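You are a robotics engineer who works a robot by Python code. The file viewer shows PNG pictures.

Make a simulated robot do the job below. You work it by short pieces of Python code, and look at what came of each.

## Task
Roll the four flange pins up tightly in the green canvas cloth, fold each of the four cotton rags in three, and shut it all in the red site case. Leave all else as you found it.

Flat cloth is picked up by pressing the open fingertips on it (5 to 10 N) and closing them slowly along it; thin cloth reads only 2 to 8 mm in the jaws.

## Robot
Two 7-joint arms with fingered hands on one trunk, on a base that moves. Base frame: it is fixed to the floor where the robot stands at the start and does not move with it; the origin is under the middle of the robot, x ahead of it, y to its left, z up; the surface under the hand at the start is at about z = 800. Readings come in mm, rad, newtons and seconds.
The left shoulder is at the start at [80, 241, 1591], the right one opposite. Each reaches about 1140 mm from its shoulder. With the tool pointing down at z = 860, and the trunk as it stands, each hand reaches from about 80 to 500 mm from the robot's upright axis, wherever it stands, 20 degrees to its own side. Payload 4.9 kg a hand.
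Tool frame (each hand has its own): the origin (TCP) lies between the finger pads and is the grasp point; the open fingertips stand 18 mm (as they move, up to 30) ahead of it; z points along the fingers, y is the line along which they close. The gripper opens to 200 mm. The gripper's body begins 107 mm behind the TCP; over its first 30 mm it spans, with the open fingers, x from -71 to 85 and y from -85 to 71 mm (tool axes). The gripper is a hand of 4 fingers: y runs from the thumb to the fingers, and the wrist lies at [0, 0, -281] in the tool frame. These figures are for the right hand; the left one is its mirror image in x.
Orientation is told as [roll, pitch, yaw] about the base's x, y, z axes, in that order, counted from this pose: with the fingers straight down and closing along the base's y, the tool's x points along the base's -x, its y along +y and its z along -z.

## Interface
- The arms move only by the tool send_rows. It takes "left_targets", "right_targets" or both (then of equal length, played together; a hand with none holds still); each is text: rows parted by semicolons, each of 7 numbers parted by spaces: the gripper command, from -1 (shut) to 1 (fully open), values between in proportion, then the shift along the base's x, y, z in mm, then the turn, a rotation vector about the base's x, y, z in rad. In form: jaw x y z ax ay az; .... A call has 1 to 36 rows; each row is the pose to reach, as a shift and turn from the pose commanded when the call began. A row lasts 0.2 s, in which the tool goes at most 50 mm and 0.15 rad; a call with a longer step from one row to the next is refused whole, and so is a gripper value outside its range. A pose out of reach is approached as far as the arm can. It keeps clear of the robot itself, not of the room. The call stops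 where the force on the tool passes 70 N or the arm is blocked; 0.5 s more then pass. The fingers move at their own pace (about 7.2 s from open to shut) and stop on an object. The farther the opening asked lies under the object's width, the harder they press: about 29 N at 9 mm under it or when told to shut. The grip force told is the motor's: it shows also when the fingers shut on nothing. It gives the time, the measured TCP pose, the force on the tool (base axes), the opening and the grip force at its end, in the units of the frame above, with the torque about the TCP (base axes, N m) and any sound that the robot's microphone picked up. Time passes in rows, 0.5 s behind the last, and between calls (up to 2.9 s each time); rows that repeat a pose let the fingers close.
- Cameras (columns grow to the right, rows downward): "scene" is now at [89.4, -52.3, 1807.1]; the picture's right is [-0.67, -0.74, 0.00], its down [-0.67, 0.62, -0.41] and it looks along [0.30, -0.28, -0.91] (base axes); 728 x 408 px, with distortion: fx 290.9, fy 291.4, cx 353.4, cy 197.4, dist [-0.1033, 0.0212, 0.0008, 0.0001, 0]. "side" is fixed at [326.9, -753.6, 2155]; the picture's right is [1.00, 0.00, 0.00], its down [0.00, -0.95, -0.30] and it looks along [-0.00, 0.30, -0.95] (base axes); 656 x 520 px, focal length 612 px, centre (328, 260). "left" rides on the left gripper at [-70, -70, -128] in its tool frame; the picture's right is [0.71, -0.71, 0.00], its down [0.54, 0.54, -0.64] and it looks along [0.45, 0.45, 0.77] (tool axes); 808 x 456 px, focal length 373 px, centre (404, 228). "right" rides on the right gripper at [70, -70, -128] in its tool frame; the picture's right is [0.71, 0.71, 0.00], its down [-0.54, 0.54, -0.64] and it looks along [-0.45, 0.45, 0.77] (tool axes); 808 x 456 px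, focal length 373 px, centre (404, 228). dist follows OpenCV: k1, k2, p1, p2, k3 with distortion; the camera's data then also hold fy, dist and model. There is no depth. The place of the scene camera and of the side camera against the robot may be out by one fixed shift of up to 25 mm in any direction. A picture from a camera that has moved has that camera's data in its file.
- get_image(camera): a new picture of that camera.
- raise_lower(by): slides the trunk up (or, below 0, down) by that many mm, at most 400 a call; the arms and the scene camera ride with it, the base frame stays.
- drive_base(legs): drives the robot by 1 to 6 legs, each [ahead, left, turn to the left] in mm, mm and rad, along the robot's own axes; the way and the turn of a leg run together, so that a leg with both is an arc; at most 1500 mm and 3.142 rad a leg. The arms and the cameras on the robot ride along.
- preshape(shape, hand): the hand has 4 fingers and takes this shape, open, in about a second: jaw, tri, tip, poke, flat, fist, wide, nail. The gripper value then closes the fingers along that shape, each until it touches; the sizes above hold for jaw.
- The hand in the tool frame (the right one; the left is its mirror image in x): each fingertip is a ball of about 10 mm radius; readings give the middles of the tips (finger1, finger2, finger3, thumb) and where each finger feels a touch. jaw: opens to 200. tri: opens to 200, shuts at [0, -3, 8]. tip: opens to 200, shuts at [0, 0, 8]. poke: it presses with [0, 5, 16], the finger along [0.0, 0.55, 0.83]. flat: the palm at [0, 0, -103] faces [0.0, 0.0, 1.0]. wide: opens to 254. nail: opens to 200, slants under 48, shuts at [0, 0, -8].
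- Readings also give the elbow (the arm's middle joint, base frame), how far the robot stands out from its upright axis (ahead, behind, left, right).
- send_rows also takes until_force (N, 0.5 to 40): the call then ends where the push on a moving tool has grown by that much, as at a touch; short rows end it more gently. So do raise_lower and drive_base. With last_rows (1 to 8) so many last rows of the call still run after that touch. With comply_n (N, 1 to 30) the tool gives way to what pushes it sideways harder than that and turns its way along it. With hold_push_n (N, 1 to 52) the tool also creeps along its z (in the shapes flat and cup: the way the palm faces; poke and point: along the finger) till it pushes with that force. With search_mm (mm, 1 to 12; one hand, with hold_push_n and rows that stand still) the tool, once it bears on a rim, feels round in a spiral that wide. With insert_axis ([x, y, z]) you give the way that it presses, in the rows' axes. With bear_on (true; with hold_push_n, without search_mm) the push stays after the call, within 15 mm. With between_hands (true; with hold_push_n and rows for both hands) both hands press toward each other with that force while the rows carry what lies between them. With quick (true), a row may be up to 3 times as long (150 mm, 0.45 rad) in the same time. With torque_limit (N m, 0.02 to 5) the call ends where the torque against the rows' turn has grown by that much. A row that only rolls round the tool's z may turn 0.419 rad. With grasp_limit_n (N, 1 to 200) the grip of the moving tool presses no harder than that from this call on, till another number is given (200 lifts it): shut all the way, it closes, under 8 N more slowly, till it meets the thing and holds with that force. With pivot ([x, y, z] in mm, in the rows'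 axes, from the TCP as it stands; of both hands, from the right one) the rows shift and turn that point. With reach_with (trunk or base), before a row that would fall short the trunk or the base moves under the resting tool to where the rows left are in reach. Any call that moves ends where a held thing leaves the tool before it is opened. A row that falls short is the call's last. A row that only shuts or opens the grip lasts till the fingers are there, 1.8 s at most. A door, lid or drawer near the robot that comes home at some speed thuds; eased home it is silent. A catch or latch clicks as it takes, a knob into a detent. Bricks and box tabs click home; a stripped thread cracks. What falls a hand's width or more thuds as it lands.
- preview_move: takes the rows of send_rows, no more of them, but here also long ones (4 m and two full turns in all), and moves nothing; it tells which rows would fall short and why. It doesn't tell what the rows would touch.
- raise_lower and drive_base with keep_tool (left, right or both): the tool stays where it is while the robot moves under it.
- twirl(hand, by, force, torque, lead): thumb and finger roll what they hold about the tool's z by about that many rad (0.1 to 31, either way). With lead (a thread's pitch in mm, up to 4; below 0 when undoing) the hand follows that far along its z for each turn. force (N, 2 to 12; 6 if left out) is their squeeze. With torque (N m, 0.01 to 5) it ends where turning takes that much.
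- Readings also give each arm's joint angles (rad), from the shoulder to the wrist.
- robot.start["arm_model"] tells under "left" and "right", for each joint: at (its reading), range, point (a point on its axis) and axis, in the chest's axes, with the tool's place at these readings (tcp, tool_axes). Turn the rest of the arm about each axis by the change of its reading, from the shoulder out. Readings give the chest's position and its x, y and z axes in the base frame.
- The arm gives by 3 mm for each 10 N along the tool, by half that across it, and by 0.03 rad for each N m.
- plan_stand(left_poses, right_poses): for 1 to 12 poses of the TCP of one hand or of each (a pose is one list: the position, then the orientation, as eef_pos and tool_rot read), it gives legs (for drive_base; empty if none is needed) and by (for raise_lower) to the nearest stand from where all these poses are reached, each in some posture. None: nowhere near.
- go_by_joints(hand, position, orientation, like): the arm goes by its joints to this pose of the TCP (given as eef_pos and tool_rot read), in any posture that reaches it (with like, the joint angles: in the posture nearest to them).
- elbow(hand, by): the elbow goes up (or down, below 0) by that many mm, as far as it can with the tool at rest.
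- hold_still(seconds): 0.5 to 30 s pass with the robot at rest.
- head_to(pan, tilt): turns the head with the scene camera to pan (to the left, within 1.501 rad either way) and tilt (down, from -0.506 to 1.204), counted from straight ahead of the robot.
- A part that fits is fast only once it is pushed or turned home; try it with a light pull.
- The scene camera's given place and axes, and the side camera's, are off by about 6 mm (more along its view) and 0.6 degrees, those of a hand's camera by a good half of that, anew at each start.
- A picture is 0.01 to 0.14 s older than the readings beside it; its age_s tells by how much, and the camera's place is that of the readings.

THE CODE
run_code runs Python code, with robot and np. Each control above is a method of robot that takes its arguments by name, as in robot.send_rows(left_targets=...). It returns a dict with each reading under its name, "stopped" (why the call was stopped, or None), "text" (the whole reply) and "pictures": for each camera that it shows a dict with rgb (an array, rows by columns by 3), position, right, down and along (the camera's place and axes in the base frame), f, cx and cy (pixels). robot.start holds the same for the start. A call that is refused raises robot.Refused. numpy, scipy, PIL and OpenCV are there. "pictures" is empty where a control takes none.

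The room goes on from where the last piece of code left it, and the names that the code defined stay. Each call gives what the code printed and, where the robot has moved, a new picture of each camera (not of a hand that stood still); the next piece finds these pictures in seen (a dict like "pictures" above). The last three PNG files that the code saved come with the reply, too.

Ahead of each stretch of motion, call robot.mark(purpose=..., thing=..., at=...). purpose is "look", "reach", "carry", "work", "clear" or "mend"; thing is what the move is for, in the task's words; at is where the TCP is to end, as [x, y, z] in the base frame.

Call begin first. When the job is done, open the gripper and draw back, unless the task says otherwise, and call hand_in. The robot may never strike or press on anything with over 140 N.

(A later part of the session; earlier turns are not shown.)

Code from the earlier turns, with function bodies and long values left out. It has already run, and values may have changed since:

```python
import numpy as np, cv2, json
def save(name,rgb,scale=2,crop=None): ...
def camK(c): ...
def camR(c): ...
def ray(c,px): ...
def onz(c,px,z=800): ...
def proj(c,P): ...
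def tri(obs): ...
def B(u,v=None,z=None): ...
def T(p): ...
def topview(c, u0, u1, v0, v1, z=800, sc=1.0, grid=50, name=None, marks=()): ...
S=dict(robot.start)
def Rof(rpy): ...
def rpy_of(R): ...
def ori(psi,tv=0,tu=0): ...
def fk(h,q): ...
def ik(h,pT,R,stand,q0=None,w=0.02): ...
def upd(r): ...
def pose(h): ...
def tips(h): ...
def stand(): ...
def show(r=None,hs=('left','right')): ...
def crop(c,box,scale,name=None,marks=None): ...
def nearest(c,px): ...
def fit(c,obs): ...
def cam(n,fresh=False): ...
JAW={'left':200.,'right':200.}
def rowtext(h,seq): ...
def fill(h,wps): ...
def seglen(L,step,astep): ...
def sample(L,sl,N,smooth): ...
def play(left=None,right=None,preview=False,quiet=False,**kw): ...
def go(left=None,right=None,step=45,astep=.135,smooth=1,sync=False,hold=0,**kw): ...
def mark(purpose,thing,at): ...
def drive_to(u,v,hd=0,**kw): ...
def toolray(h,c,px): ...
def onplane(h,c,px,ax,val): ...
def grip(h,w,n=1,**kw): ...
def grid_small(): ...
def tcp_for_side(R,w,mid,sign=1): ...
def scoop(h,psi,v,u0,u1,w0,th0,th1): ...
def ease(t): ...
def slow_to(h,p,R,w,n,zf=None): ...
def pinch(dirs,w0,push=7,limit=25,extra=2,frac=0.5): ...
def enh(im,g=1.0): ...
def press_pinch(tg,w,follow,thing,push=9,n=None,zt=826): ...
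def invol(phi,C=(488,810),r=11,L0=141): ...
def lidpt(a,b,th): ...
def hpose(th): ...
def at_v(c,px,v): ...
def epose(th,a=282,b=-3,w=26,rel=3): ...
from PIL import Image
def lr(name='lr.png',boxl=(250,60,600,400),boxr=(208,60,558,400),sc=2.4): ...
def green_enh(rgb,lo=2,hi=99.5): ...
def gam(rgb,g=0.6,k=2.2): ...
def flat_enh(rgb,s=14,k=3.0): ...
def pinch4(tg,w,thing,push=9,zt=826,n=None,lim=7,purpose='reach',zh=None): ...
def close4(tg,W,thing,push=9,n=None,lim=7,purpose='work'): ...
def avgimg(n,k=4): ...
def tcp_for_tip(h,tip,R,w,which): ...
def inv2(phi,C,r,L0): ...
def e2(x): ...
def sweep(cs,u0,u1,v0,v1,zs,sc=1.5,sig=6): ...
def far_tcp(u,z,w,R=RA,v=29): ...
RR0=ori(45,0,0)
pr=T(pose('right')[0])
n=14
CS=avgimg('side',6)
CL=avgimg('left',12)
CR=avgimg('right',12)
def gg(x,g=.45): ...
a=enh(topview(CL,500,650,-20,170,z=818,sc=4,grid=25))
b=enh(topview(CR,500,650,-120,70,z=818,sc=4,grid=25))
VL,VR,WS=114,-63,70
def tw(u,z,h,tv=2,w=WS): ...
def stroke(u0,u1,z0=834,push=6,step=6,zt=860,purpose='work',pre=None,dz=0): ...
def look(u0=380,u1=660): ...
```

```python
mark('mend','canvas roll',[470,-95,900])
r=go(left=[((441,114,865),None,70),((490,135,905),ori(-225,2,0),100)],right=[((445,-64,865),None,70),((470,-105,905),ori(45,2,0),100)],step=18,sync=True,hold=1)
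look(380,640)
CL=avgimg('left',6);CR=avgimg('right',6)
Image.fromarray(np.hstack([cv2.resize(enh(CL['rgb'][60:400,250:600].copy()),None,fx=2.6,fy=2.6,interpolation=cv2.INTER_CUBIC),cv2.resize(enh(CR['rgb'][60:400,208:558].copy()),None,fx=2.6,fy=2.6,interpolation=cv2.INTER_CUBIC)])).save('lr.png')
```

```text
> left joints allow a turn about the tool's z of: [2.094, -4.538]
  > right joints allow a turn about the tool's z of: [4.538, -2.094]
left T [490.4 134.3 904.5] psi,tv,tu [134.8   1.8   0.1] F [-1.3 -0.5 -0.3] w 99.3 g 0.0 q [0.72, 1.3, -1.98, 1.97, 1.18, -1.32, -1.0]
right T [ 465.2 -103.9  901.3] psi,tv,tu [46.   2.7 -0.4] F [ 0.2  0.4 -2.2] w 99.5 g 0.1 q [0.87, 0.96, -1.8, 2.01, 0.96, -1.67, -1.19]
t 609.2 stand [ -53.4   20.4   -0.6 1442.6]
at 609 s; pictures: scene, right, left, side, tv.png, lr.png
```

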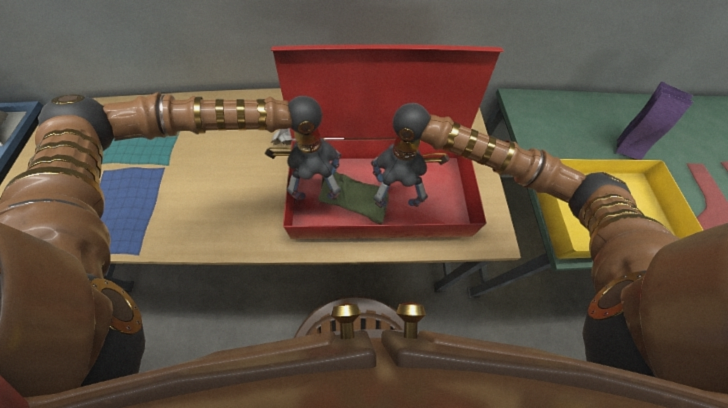

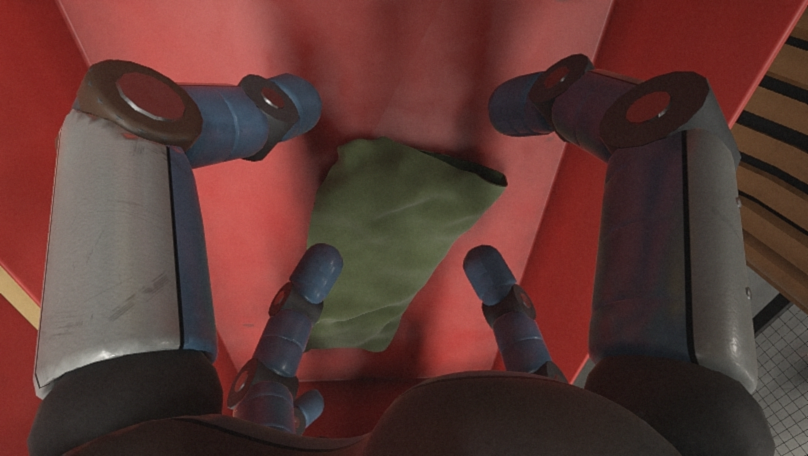

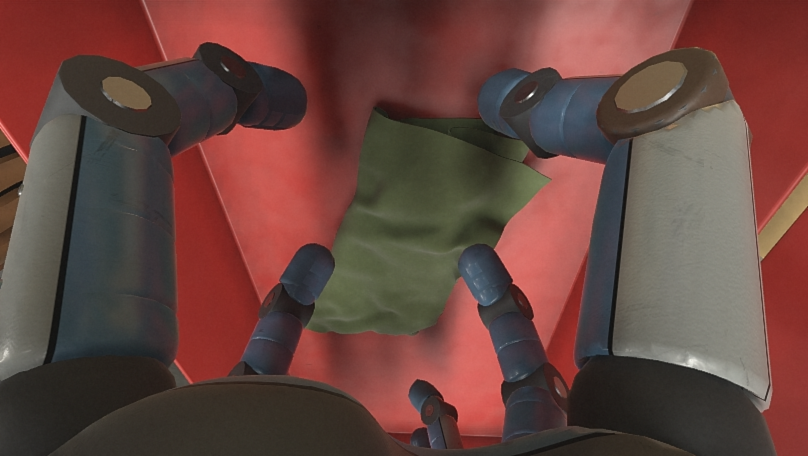

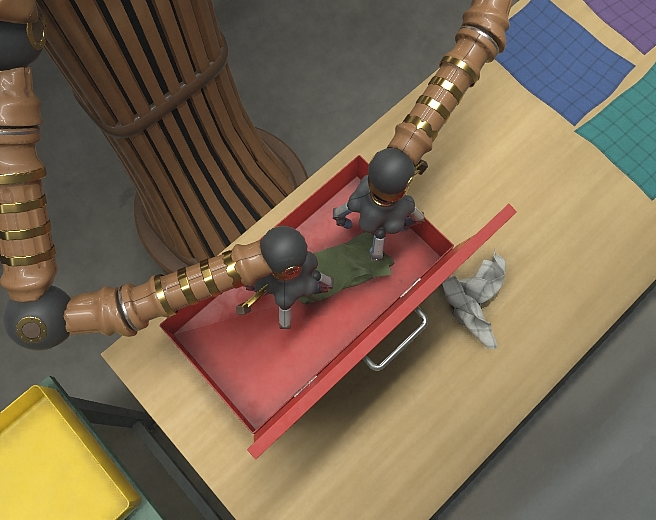

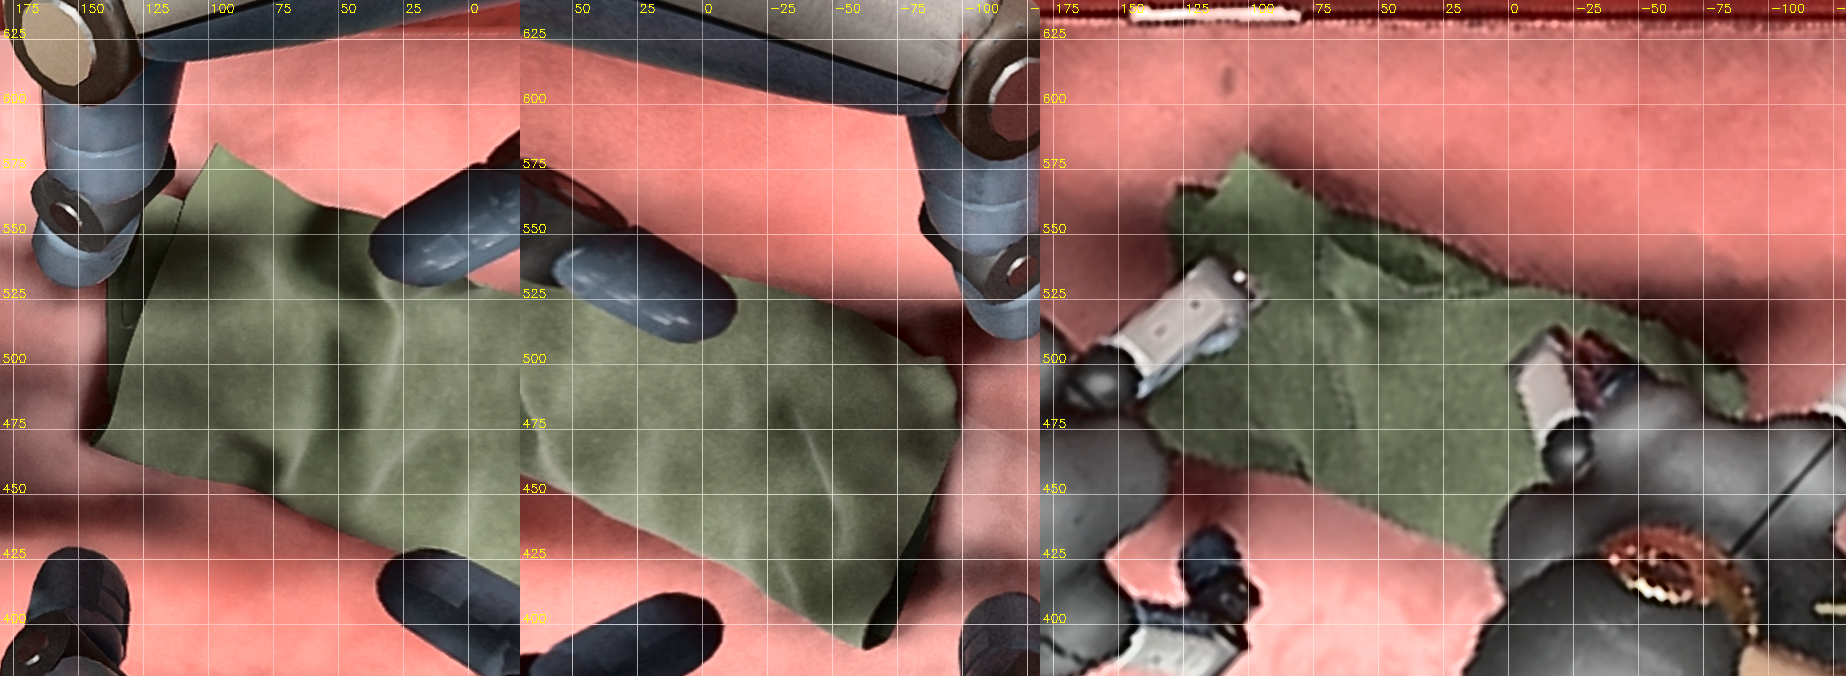

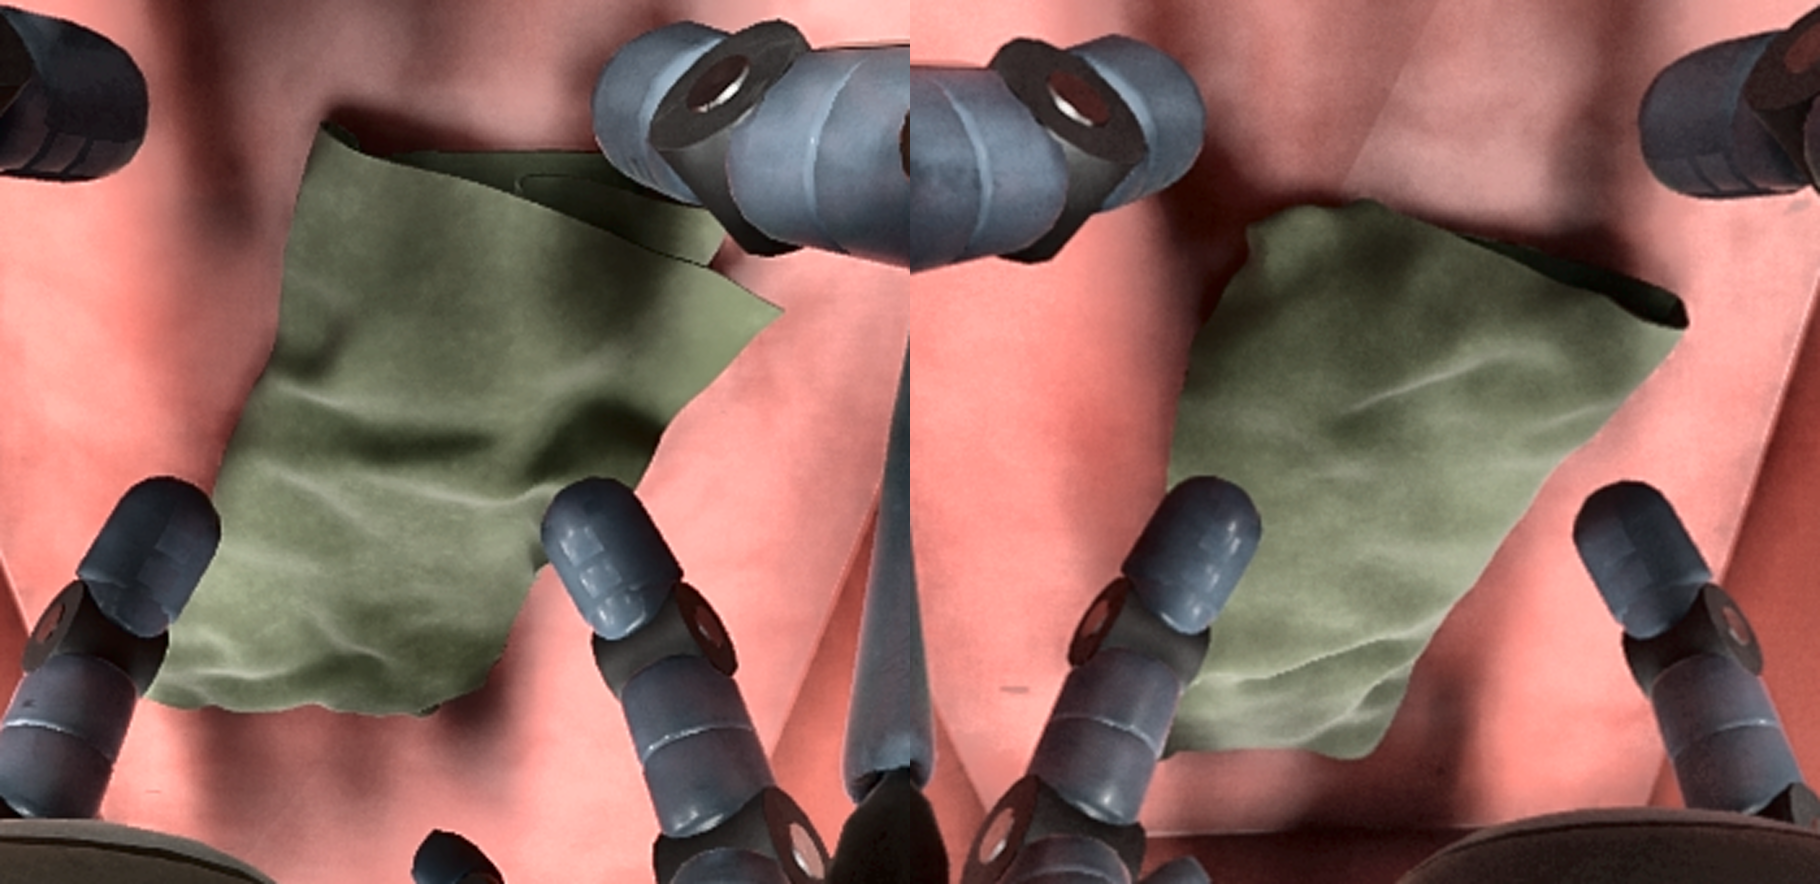

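```python
def tp(h,u,v,z,w=70,tv=3,which='fi',tu=0):
    "waypoint with one tip (f/n = far/near, i/o = inner/outer) at u,v and centre height z"
    R=ori(-225 if h=='left' else 45,tv,tu);r=w/2+10
    os_=[T(R@np.array(x)) for x in ([r,0,8.],[0,r,8.],[-r,0,8.],[0,-r,8.])]
    su=1 if which[0]=='f' else -1;sv=(1 if which[1]=='i' else -1)*(1 if h=='right' else -1)
    o=max(os_,key=lambda o:su*o[0]+sv*o[1]);return (np.array([u,v,z])-o,R,w)
mark('mend','canvas roll',tp('right',556,-60,817,100,4,'fi',-3)[0])
r=go(right=[tp('right',491,-53,850,100,4,'fi',-3),tp('right',491,-53,826,100,4,'fi',-3)],step=16,quiet=True)
r=play(right=[tp('right',491,-53,z,100,4,'fi',-3) for z in (822,819,817,816,816)],hold_push_n=14,quiet=True)
print(tips('right')[2],T(S['right_force']))
p,R=pose('right');p=T(p);R=ori(45,4,-3)
r=play(right=[(p+np.array([66,-7,0])*(i+1)/11,R,100) for i in range(11)],hold_push_n=14,quiet=True)
print(tips('right')[2],T(S['right_force']))
look(380,640)
```

```text
[490.2 -51.4 826.9] [-2.8 -1.2 19.4]
[546.2 -60.2 816. ] [-6.4  2.6  8.7]
at 616 s; pictures: scene, right, side, tv.png
```

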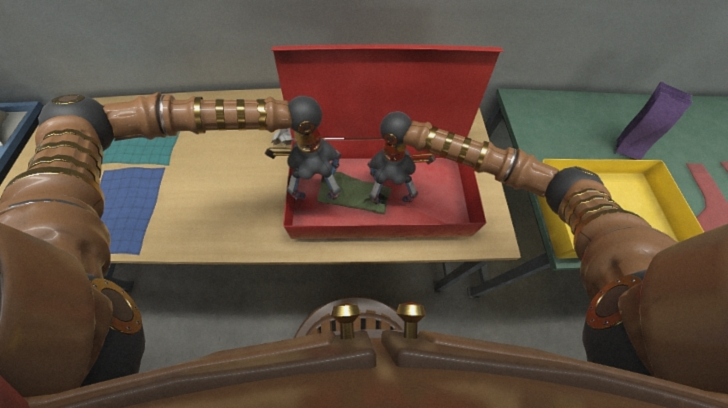

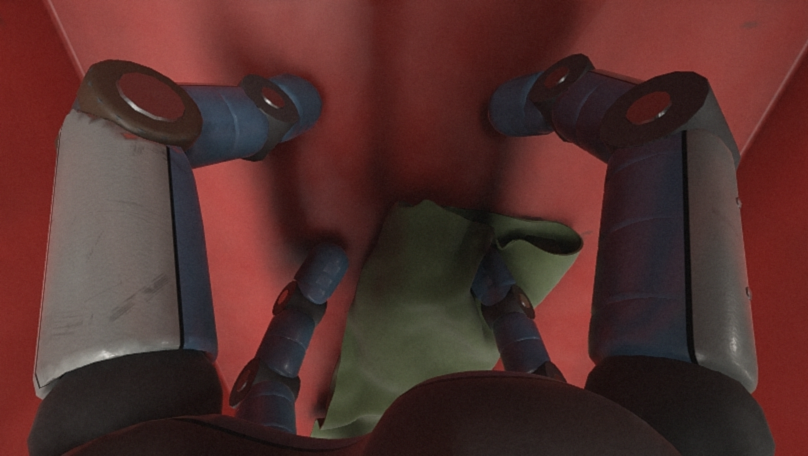

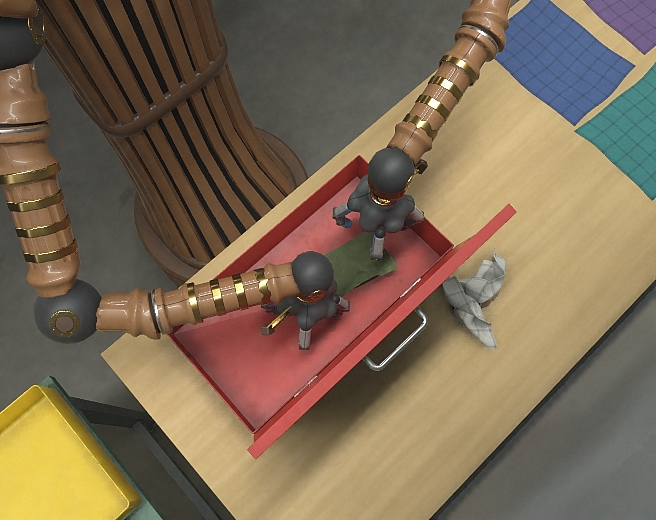

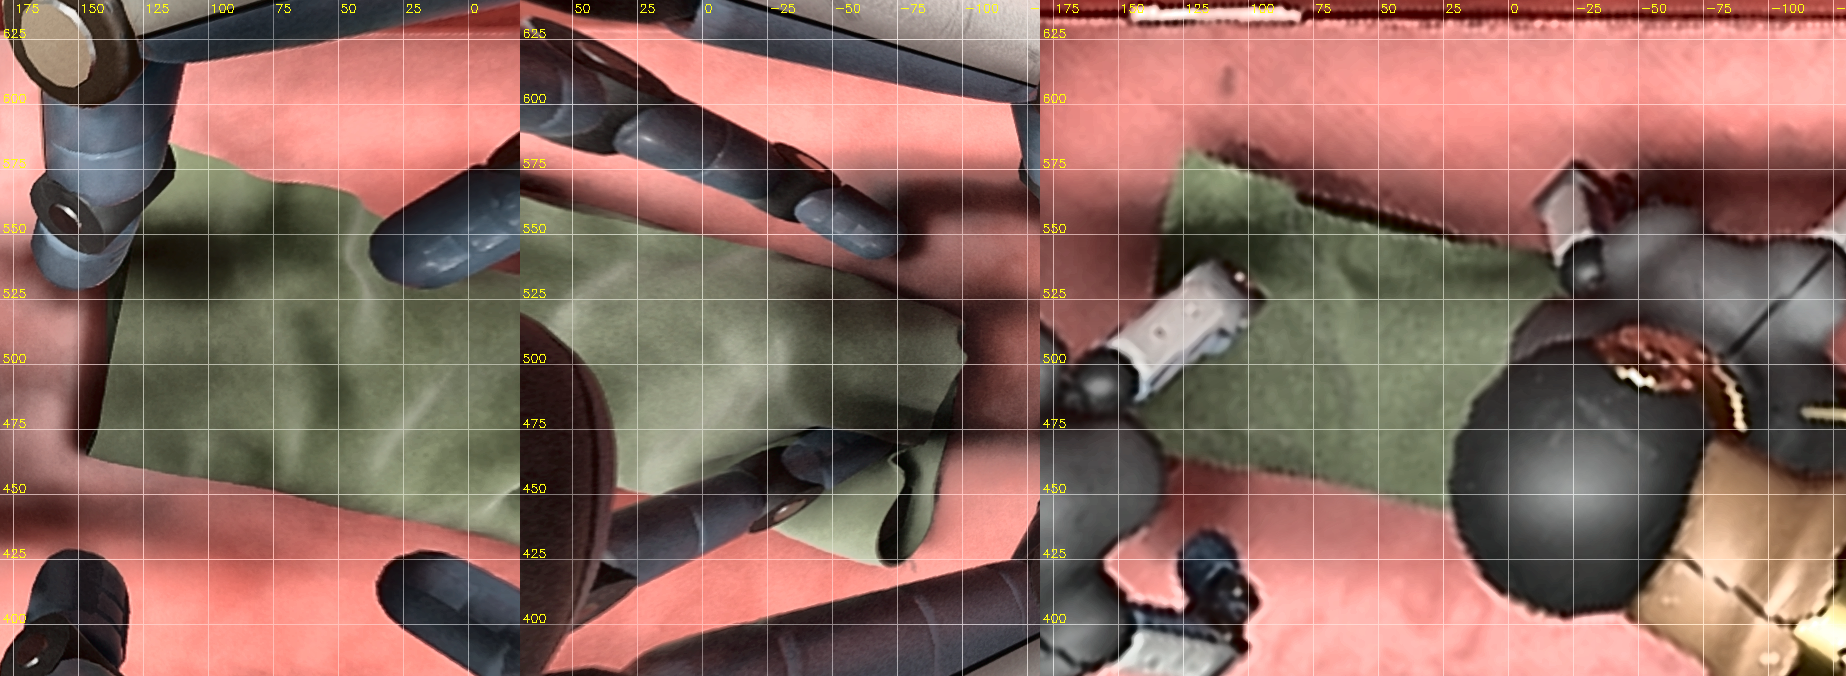

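```python
t=tips('right');print(t)
ur,vr,zr=t[1]
mark('mend','canvas roll',tp('right',400,vr,817,100,-12,'ni')[0])
r=go(left=[tp('left',488,90,870,100,-8,'ni'),tp('left',488,90,845,100,-12,'ni'),tp('left',487,90,832,100,-12,'ni')],
     right=[tp('right',ur-1,vr+3,zr+1,100,-2,'ni',-1),tp('right',ur-2,vr+6,zr+1,100,-8,'ni',-1),tp('right',ur-3,vr+8,zr,100,-12,'ni',-1)],sync=True,step=12,astep=.06,quiet=True)
r=play(left=[tp('left',486,90,z,100,-12,'ni',1) for z in (828,825,823,822,822)],right=[tp('right',ur-3,vr+8,z,100,-12,'ni',-1) for z in (zr-1,zr-2,zr-2,zr-2,zr-2)],hold_push_n=6,quiet=True)
print(tips('left')[1],tips('right')[1],T(S['left_force']),T(S['right_force']))
pl=T(pose('left')[0]);pr=T(pose('right')[0]);n=11
r=play(left=[(pl+np.array([-62*(i+1)/n,0,0]),ori(-225,-12,1),100) for i in range(n)],right=[(pr+np.array([-58*(i+1)/n,0,0]),ori(45,-12,-1),100) for i in range(n)],hold_push_n=6,quiet=True)
print(tips('left')[1],tips('right')[1],T(S['left_force']),T(S['right_force']))
look(350,640)
```

```text
[[ 471.2 -143.4  822. ]
 [ 467.2  -58.8  816.3]
 [ 546.2  -60.2  816. ]
 [ 555.4 -142.9  818.4]]
[488.6  90.5 834.7] [468.  -52.4 815.4] [ 0.6  0.4 11.4] [ 6.1 -2.7  8.7]
[425.3  91.7 827.2] [410.1 -48.5 818.2] [-0.8  1.3  8.3] [11.9  0.6 14.2]
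at 624 s; pictures: scene, right, left, side, tv.png
```

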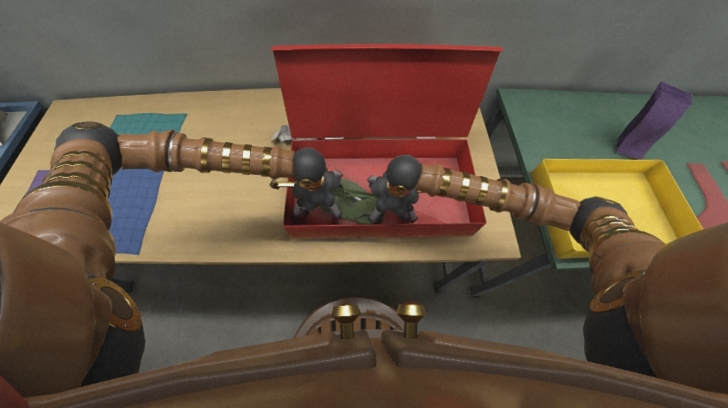

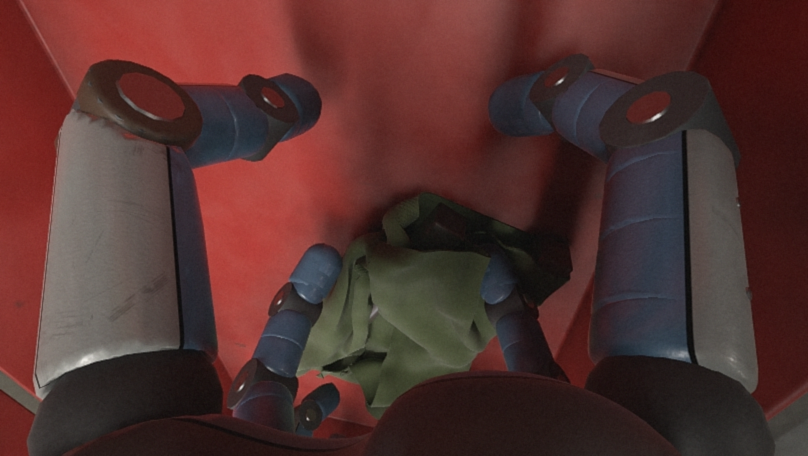

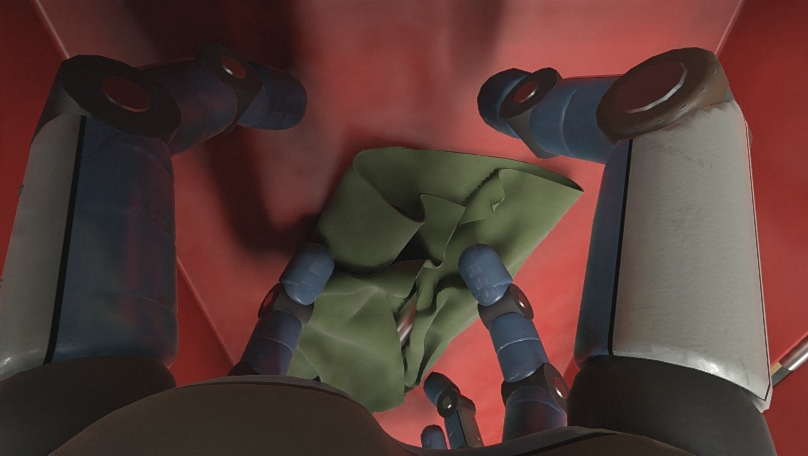

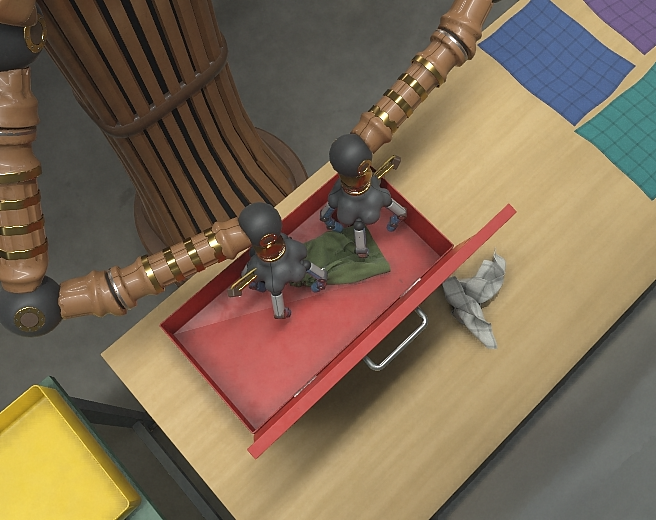

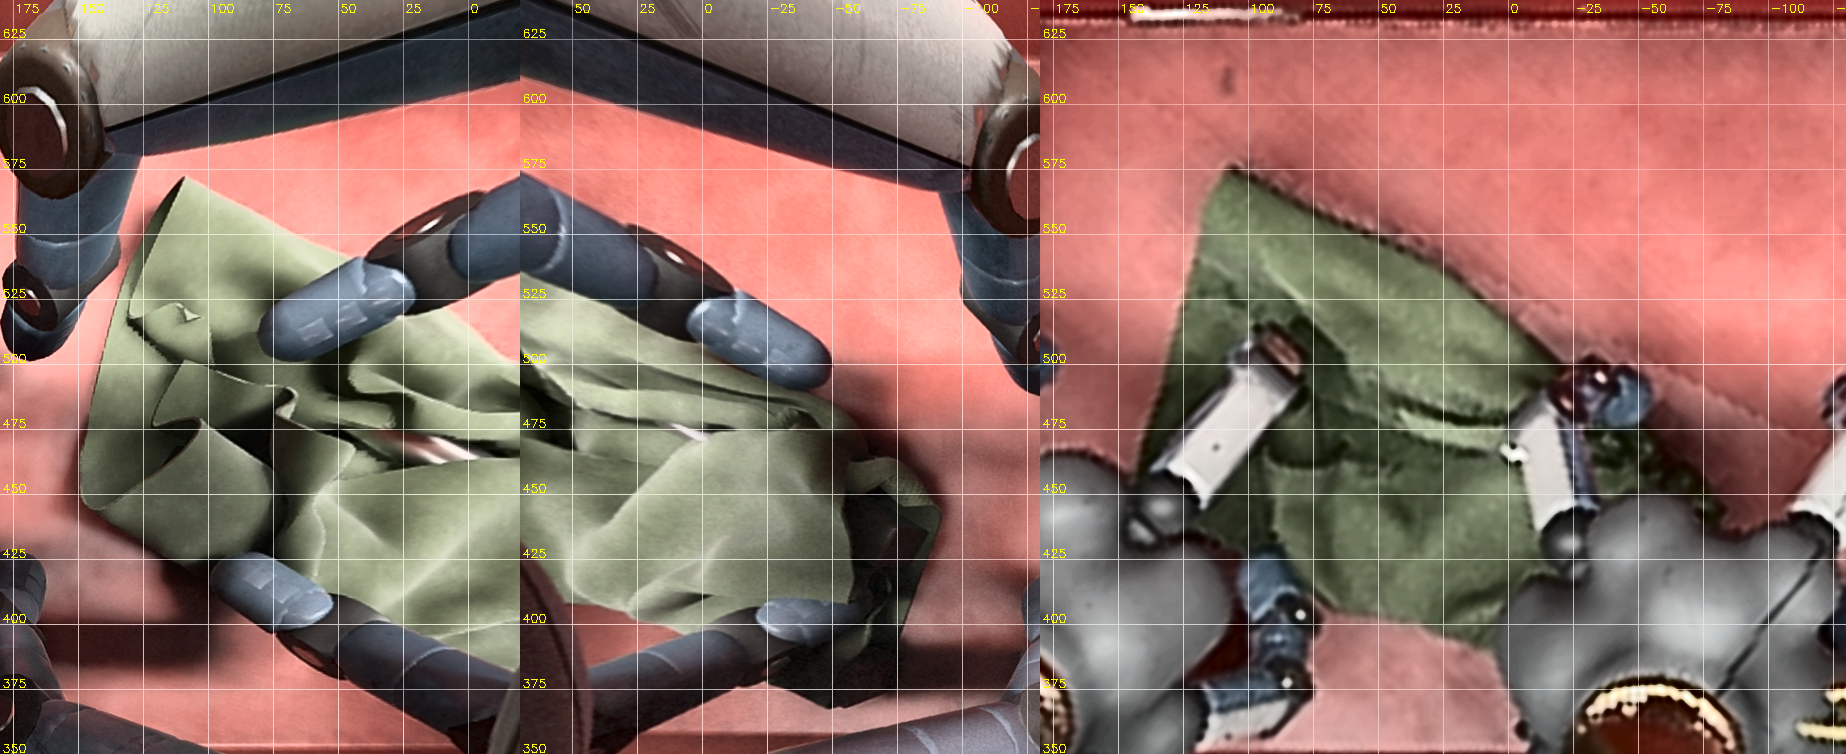

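```python
mark('mend','canvas cloth',[470,-120,950])
pl=T(pose('left')[0]);pr=T(pose('right')[0])
r=go(left=[(pl+[2,0,35],None,115),((490,140,945),ori(-225,0,0),150)],right=[(pr+[2,0,35],None,115),((470,-125,945),ori(45,0,0),150)],step=20,sync=True,hold=1)
CS=avgimg('side',8);CL=avgimg('left',6);CR=avgimg('right',6);CH=avgimg('scene',8)
a=[enh(topview(c,345,600,-125,180,z=818,sc=3,grid=25)) for c in (CL,CR,CS,CH)]
Image.fromarray(np.vstack([np.hstack(a[:2]),np.hstack(a[2:])])).save('tv.png')
```

```text
> left joints allow a turn about the tool's z of: [2.094, -4.363]
  > right joints allow a turn about the tool's z of: [4.363, -2.094]
left T [490.  140.5 942.6] psi,tv,tu [134.9  -0.3   0.5] F [-1.4 -0.6 -0.1] w 149.1 g 0.1 q [0.75, 1.34, -1.94, 2.05, 1.18, -1.37, -0.97]
right T [ 466.2 -125.4  939.8] psi,tv,tu [46.4 -0.5 -0.9] F [-1.3  0.8 -2.5] w 151.2 g 0.0 q [0.92, 1.0, -1.78, 2.11, 0.96, -1.7, -1.17]
t 626.0 stand [ -53.4   20.4   -0.6 1441.3]
at 626 s; pictures: scene, right, left, side, tv.png
```

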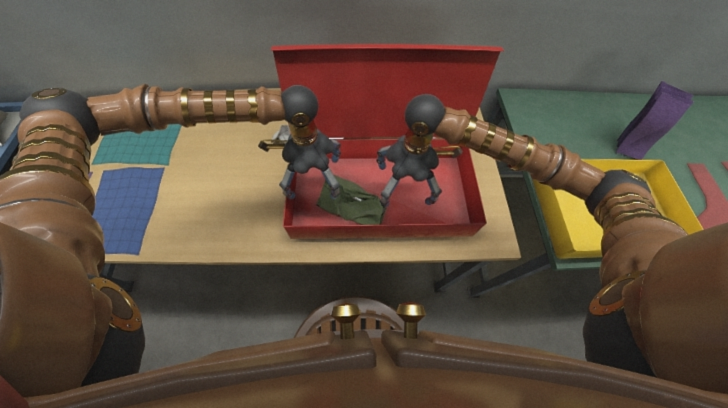

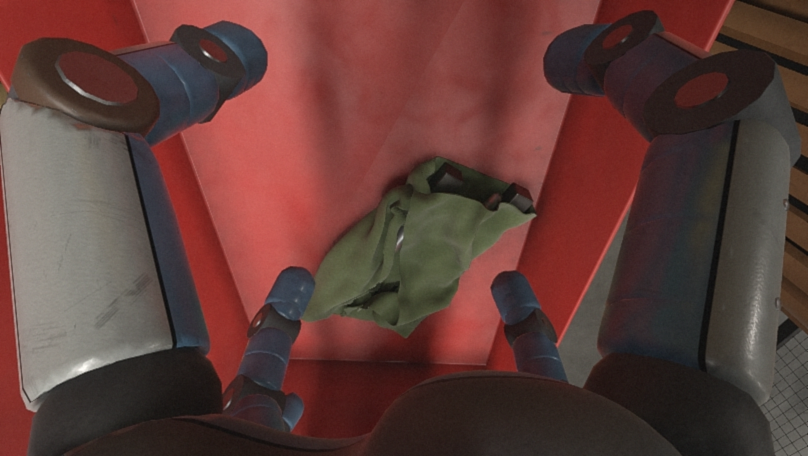

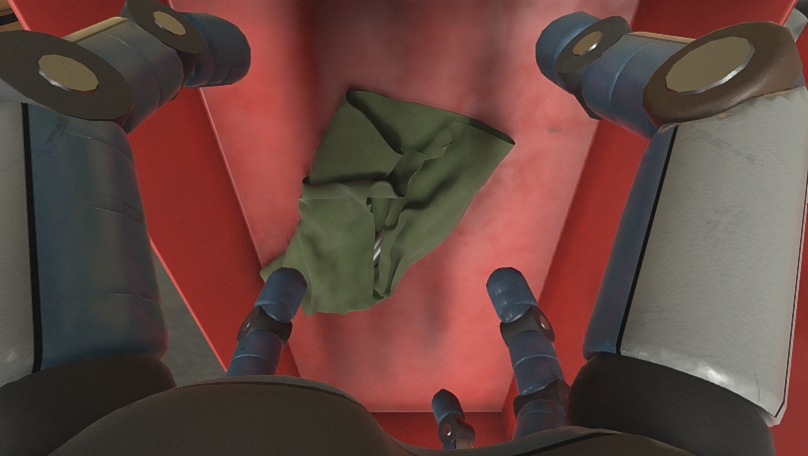

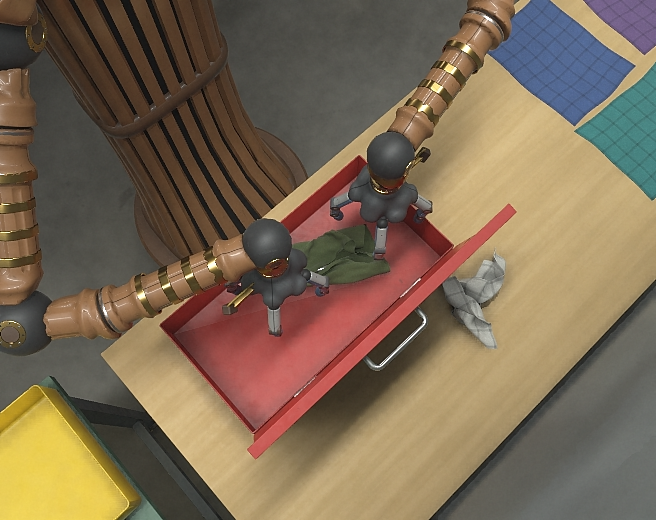

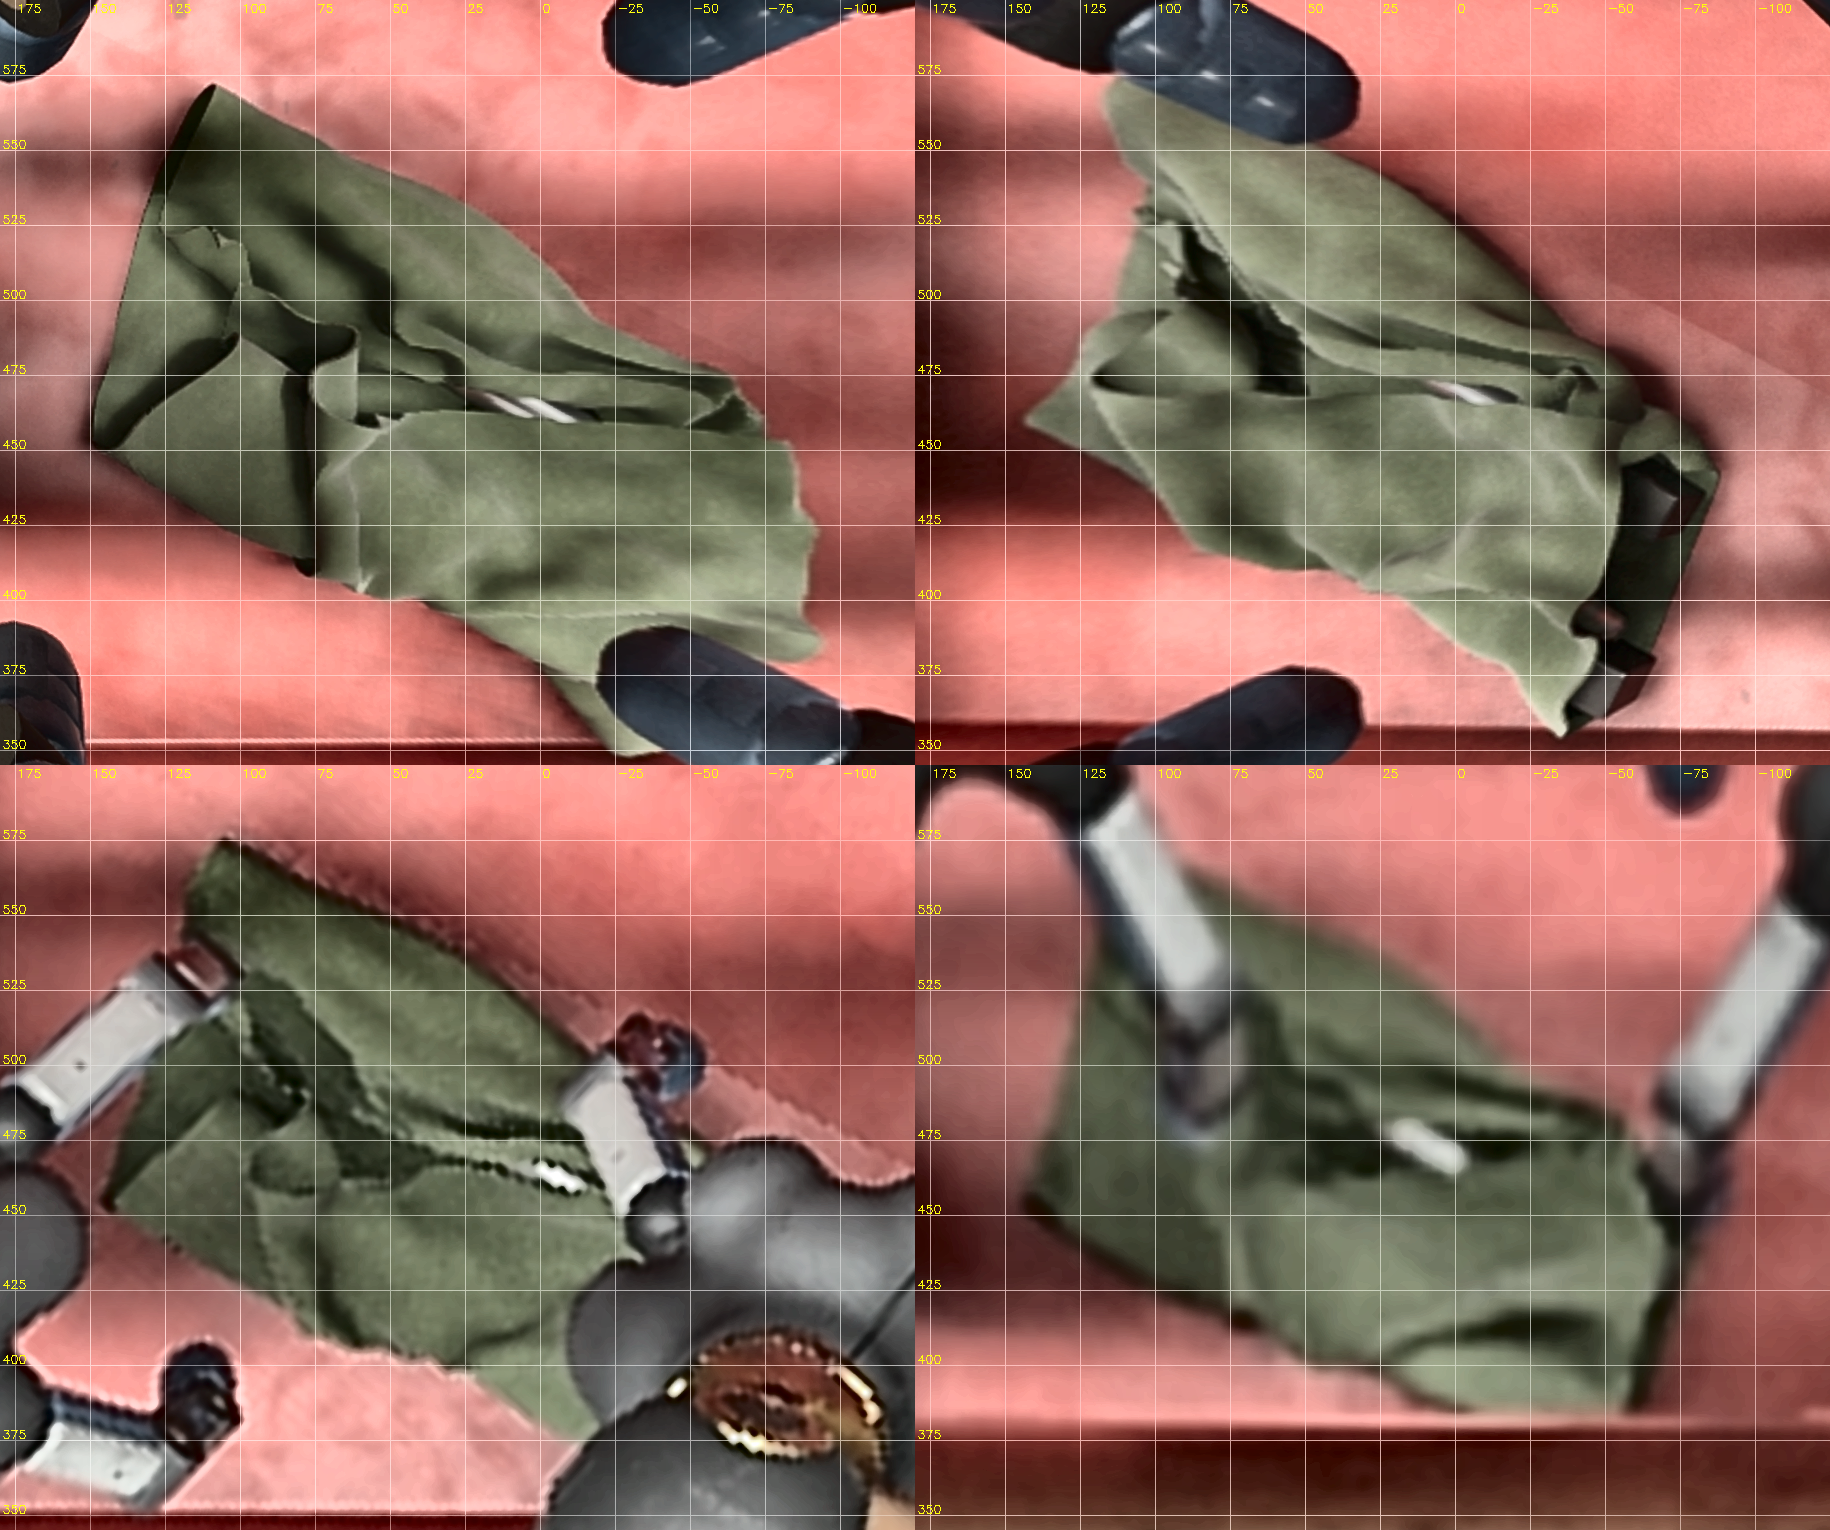

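```python
RLa=ori(-225,0,-12);RRa=ori(45,0,10)
go(left=[((470,110,900),RLa,90),((463,96,846),RLa,46)],right=[((440,-50,900),RRa,90),((433,-33,844),RRa,40)],sync=True,preview=True)
Image.fromarray(np.hstack([cv2.resize(gg(CL['rgb'][75:330,250:525],.8),None,fx=3.4,fy=3.4,interpolation=cv2.INTER_CUBIC),cv2.resize(gg(CR['rgb'][110:365,280:555],.8),None,fx=3.4,fy=3.4,interpolation=cv2.INTER_CUBIC)])).save('lr.png')
```

```text
every row is in reach
left fingertips at the last pose, as now bent (base frame): [[387.0, -190.0, 824.0], [302.0, -269.0, 850.0], [384.0, -356.0, 850.0], [470.0, -277.0, 825.0]]
right fingertips at the last pose, as now bent (base frame): [[190.0, -334.0, 826.0], [275.0, -253.0, 846.0], [357.0, -340.0, 846.0], [272.0, -421.0, 826.0]]
at 626 s; pictures: scene, side, lr.png
```

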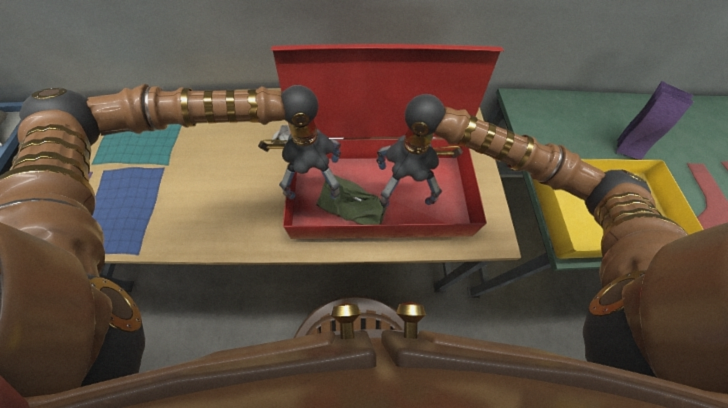

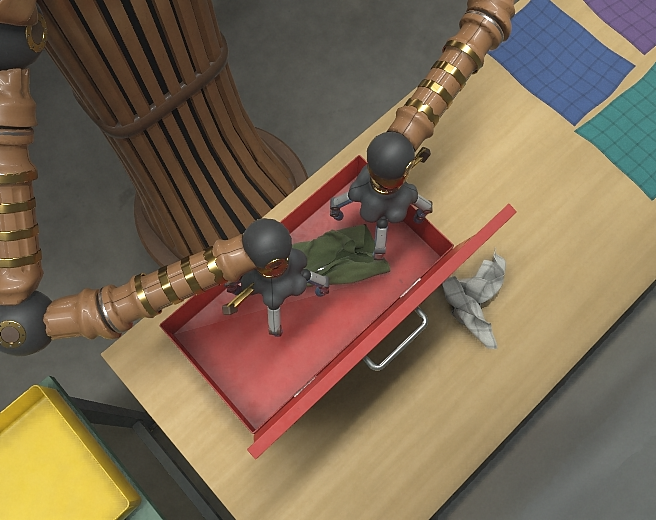

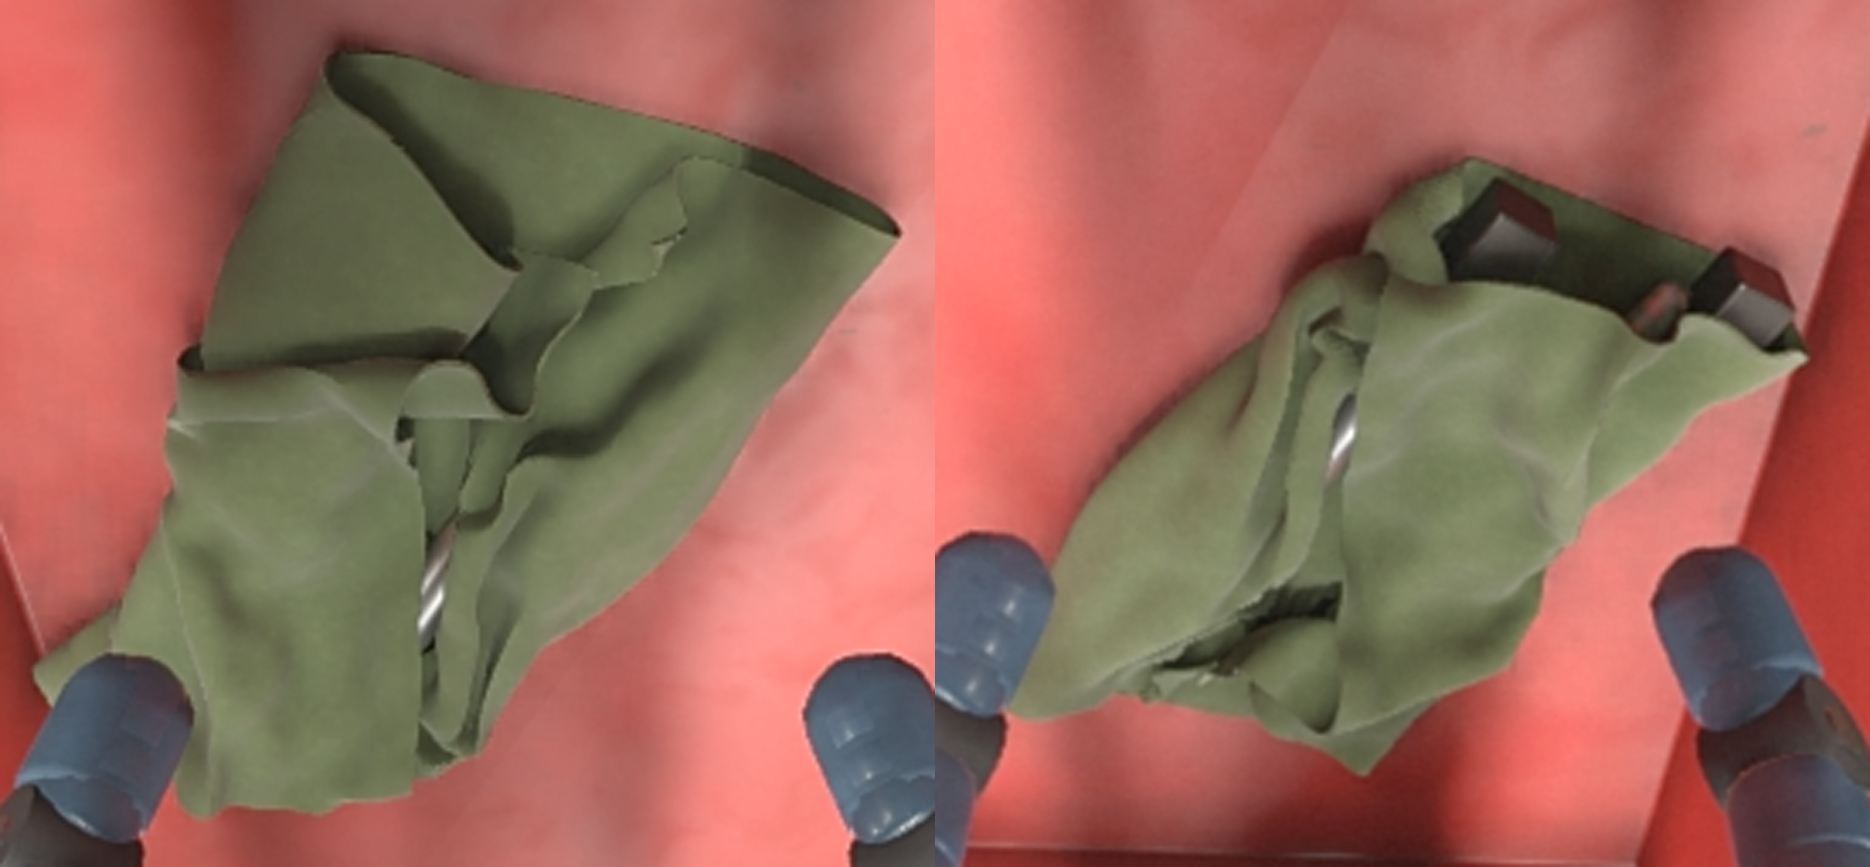

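```python
mark('mend','canvas cloth',[433,-33,842])
r=go(left=[((480,120,910),ori(-225,0,-6),100),((472,100,875),RLa,60),((470,97,846),RLa,52)],right=[((450,-80,910),ori(45,0,5),100),((434,-36,875),RRa,50),((432,-31,848),RRa,40)],sync=True,step=7,hold=2)
print(tips('left'),tips('right'))
lr('lr.png',boxl=(230,40,580,380),boxr=(228,40,578,380),sc=2.5)
```

```text
> left_mean force: [-1.75, 2.01, 0.19]
  > right_mean force: [-0.17, 0.94, -0.47]
  > left joints allow a turn about the tool's z of: [2.443, -4.887]
  > right joints allow a turn about the tool's z of: [4.887, -2.618]
left T [469.5  96.5 845.4] psi,tv,tu [134.9  -0.2 -11.7] F [-2.8 -0.   0.1] w 52.7 g 0.0 q [0.82, 1.15, -2.05, 1.95, 1.04, -1.13, -1.06]
right T [431.8 -31.  847.7] psi,tv,tu [45.3 -0.3  9.7] F [-0.9  0.7 -0.2] w 39.9 g 0.1 q [0.92, 0.82, -1.91, 2.01, 0.82, -1.48, -1.17]
t 631.1 stand [ -53.5   20.5   -0.6 1442.5]
[[444.3 120.  832.3]
 [444.1  69.7 842.7]
 [495.6  69.4 842.1]
 [495.2 119.5 833.2]] [[410.9 -50.5 836.2]
 [410.7  -8.7 843.4]
 [452.7  -9.3 843.7]
 [452.4 -49.4 836.4]]
at 631 s; pictures: scene, right, left, side, lr.png
```

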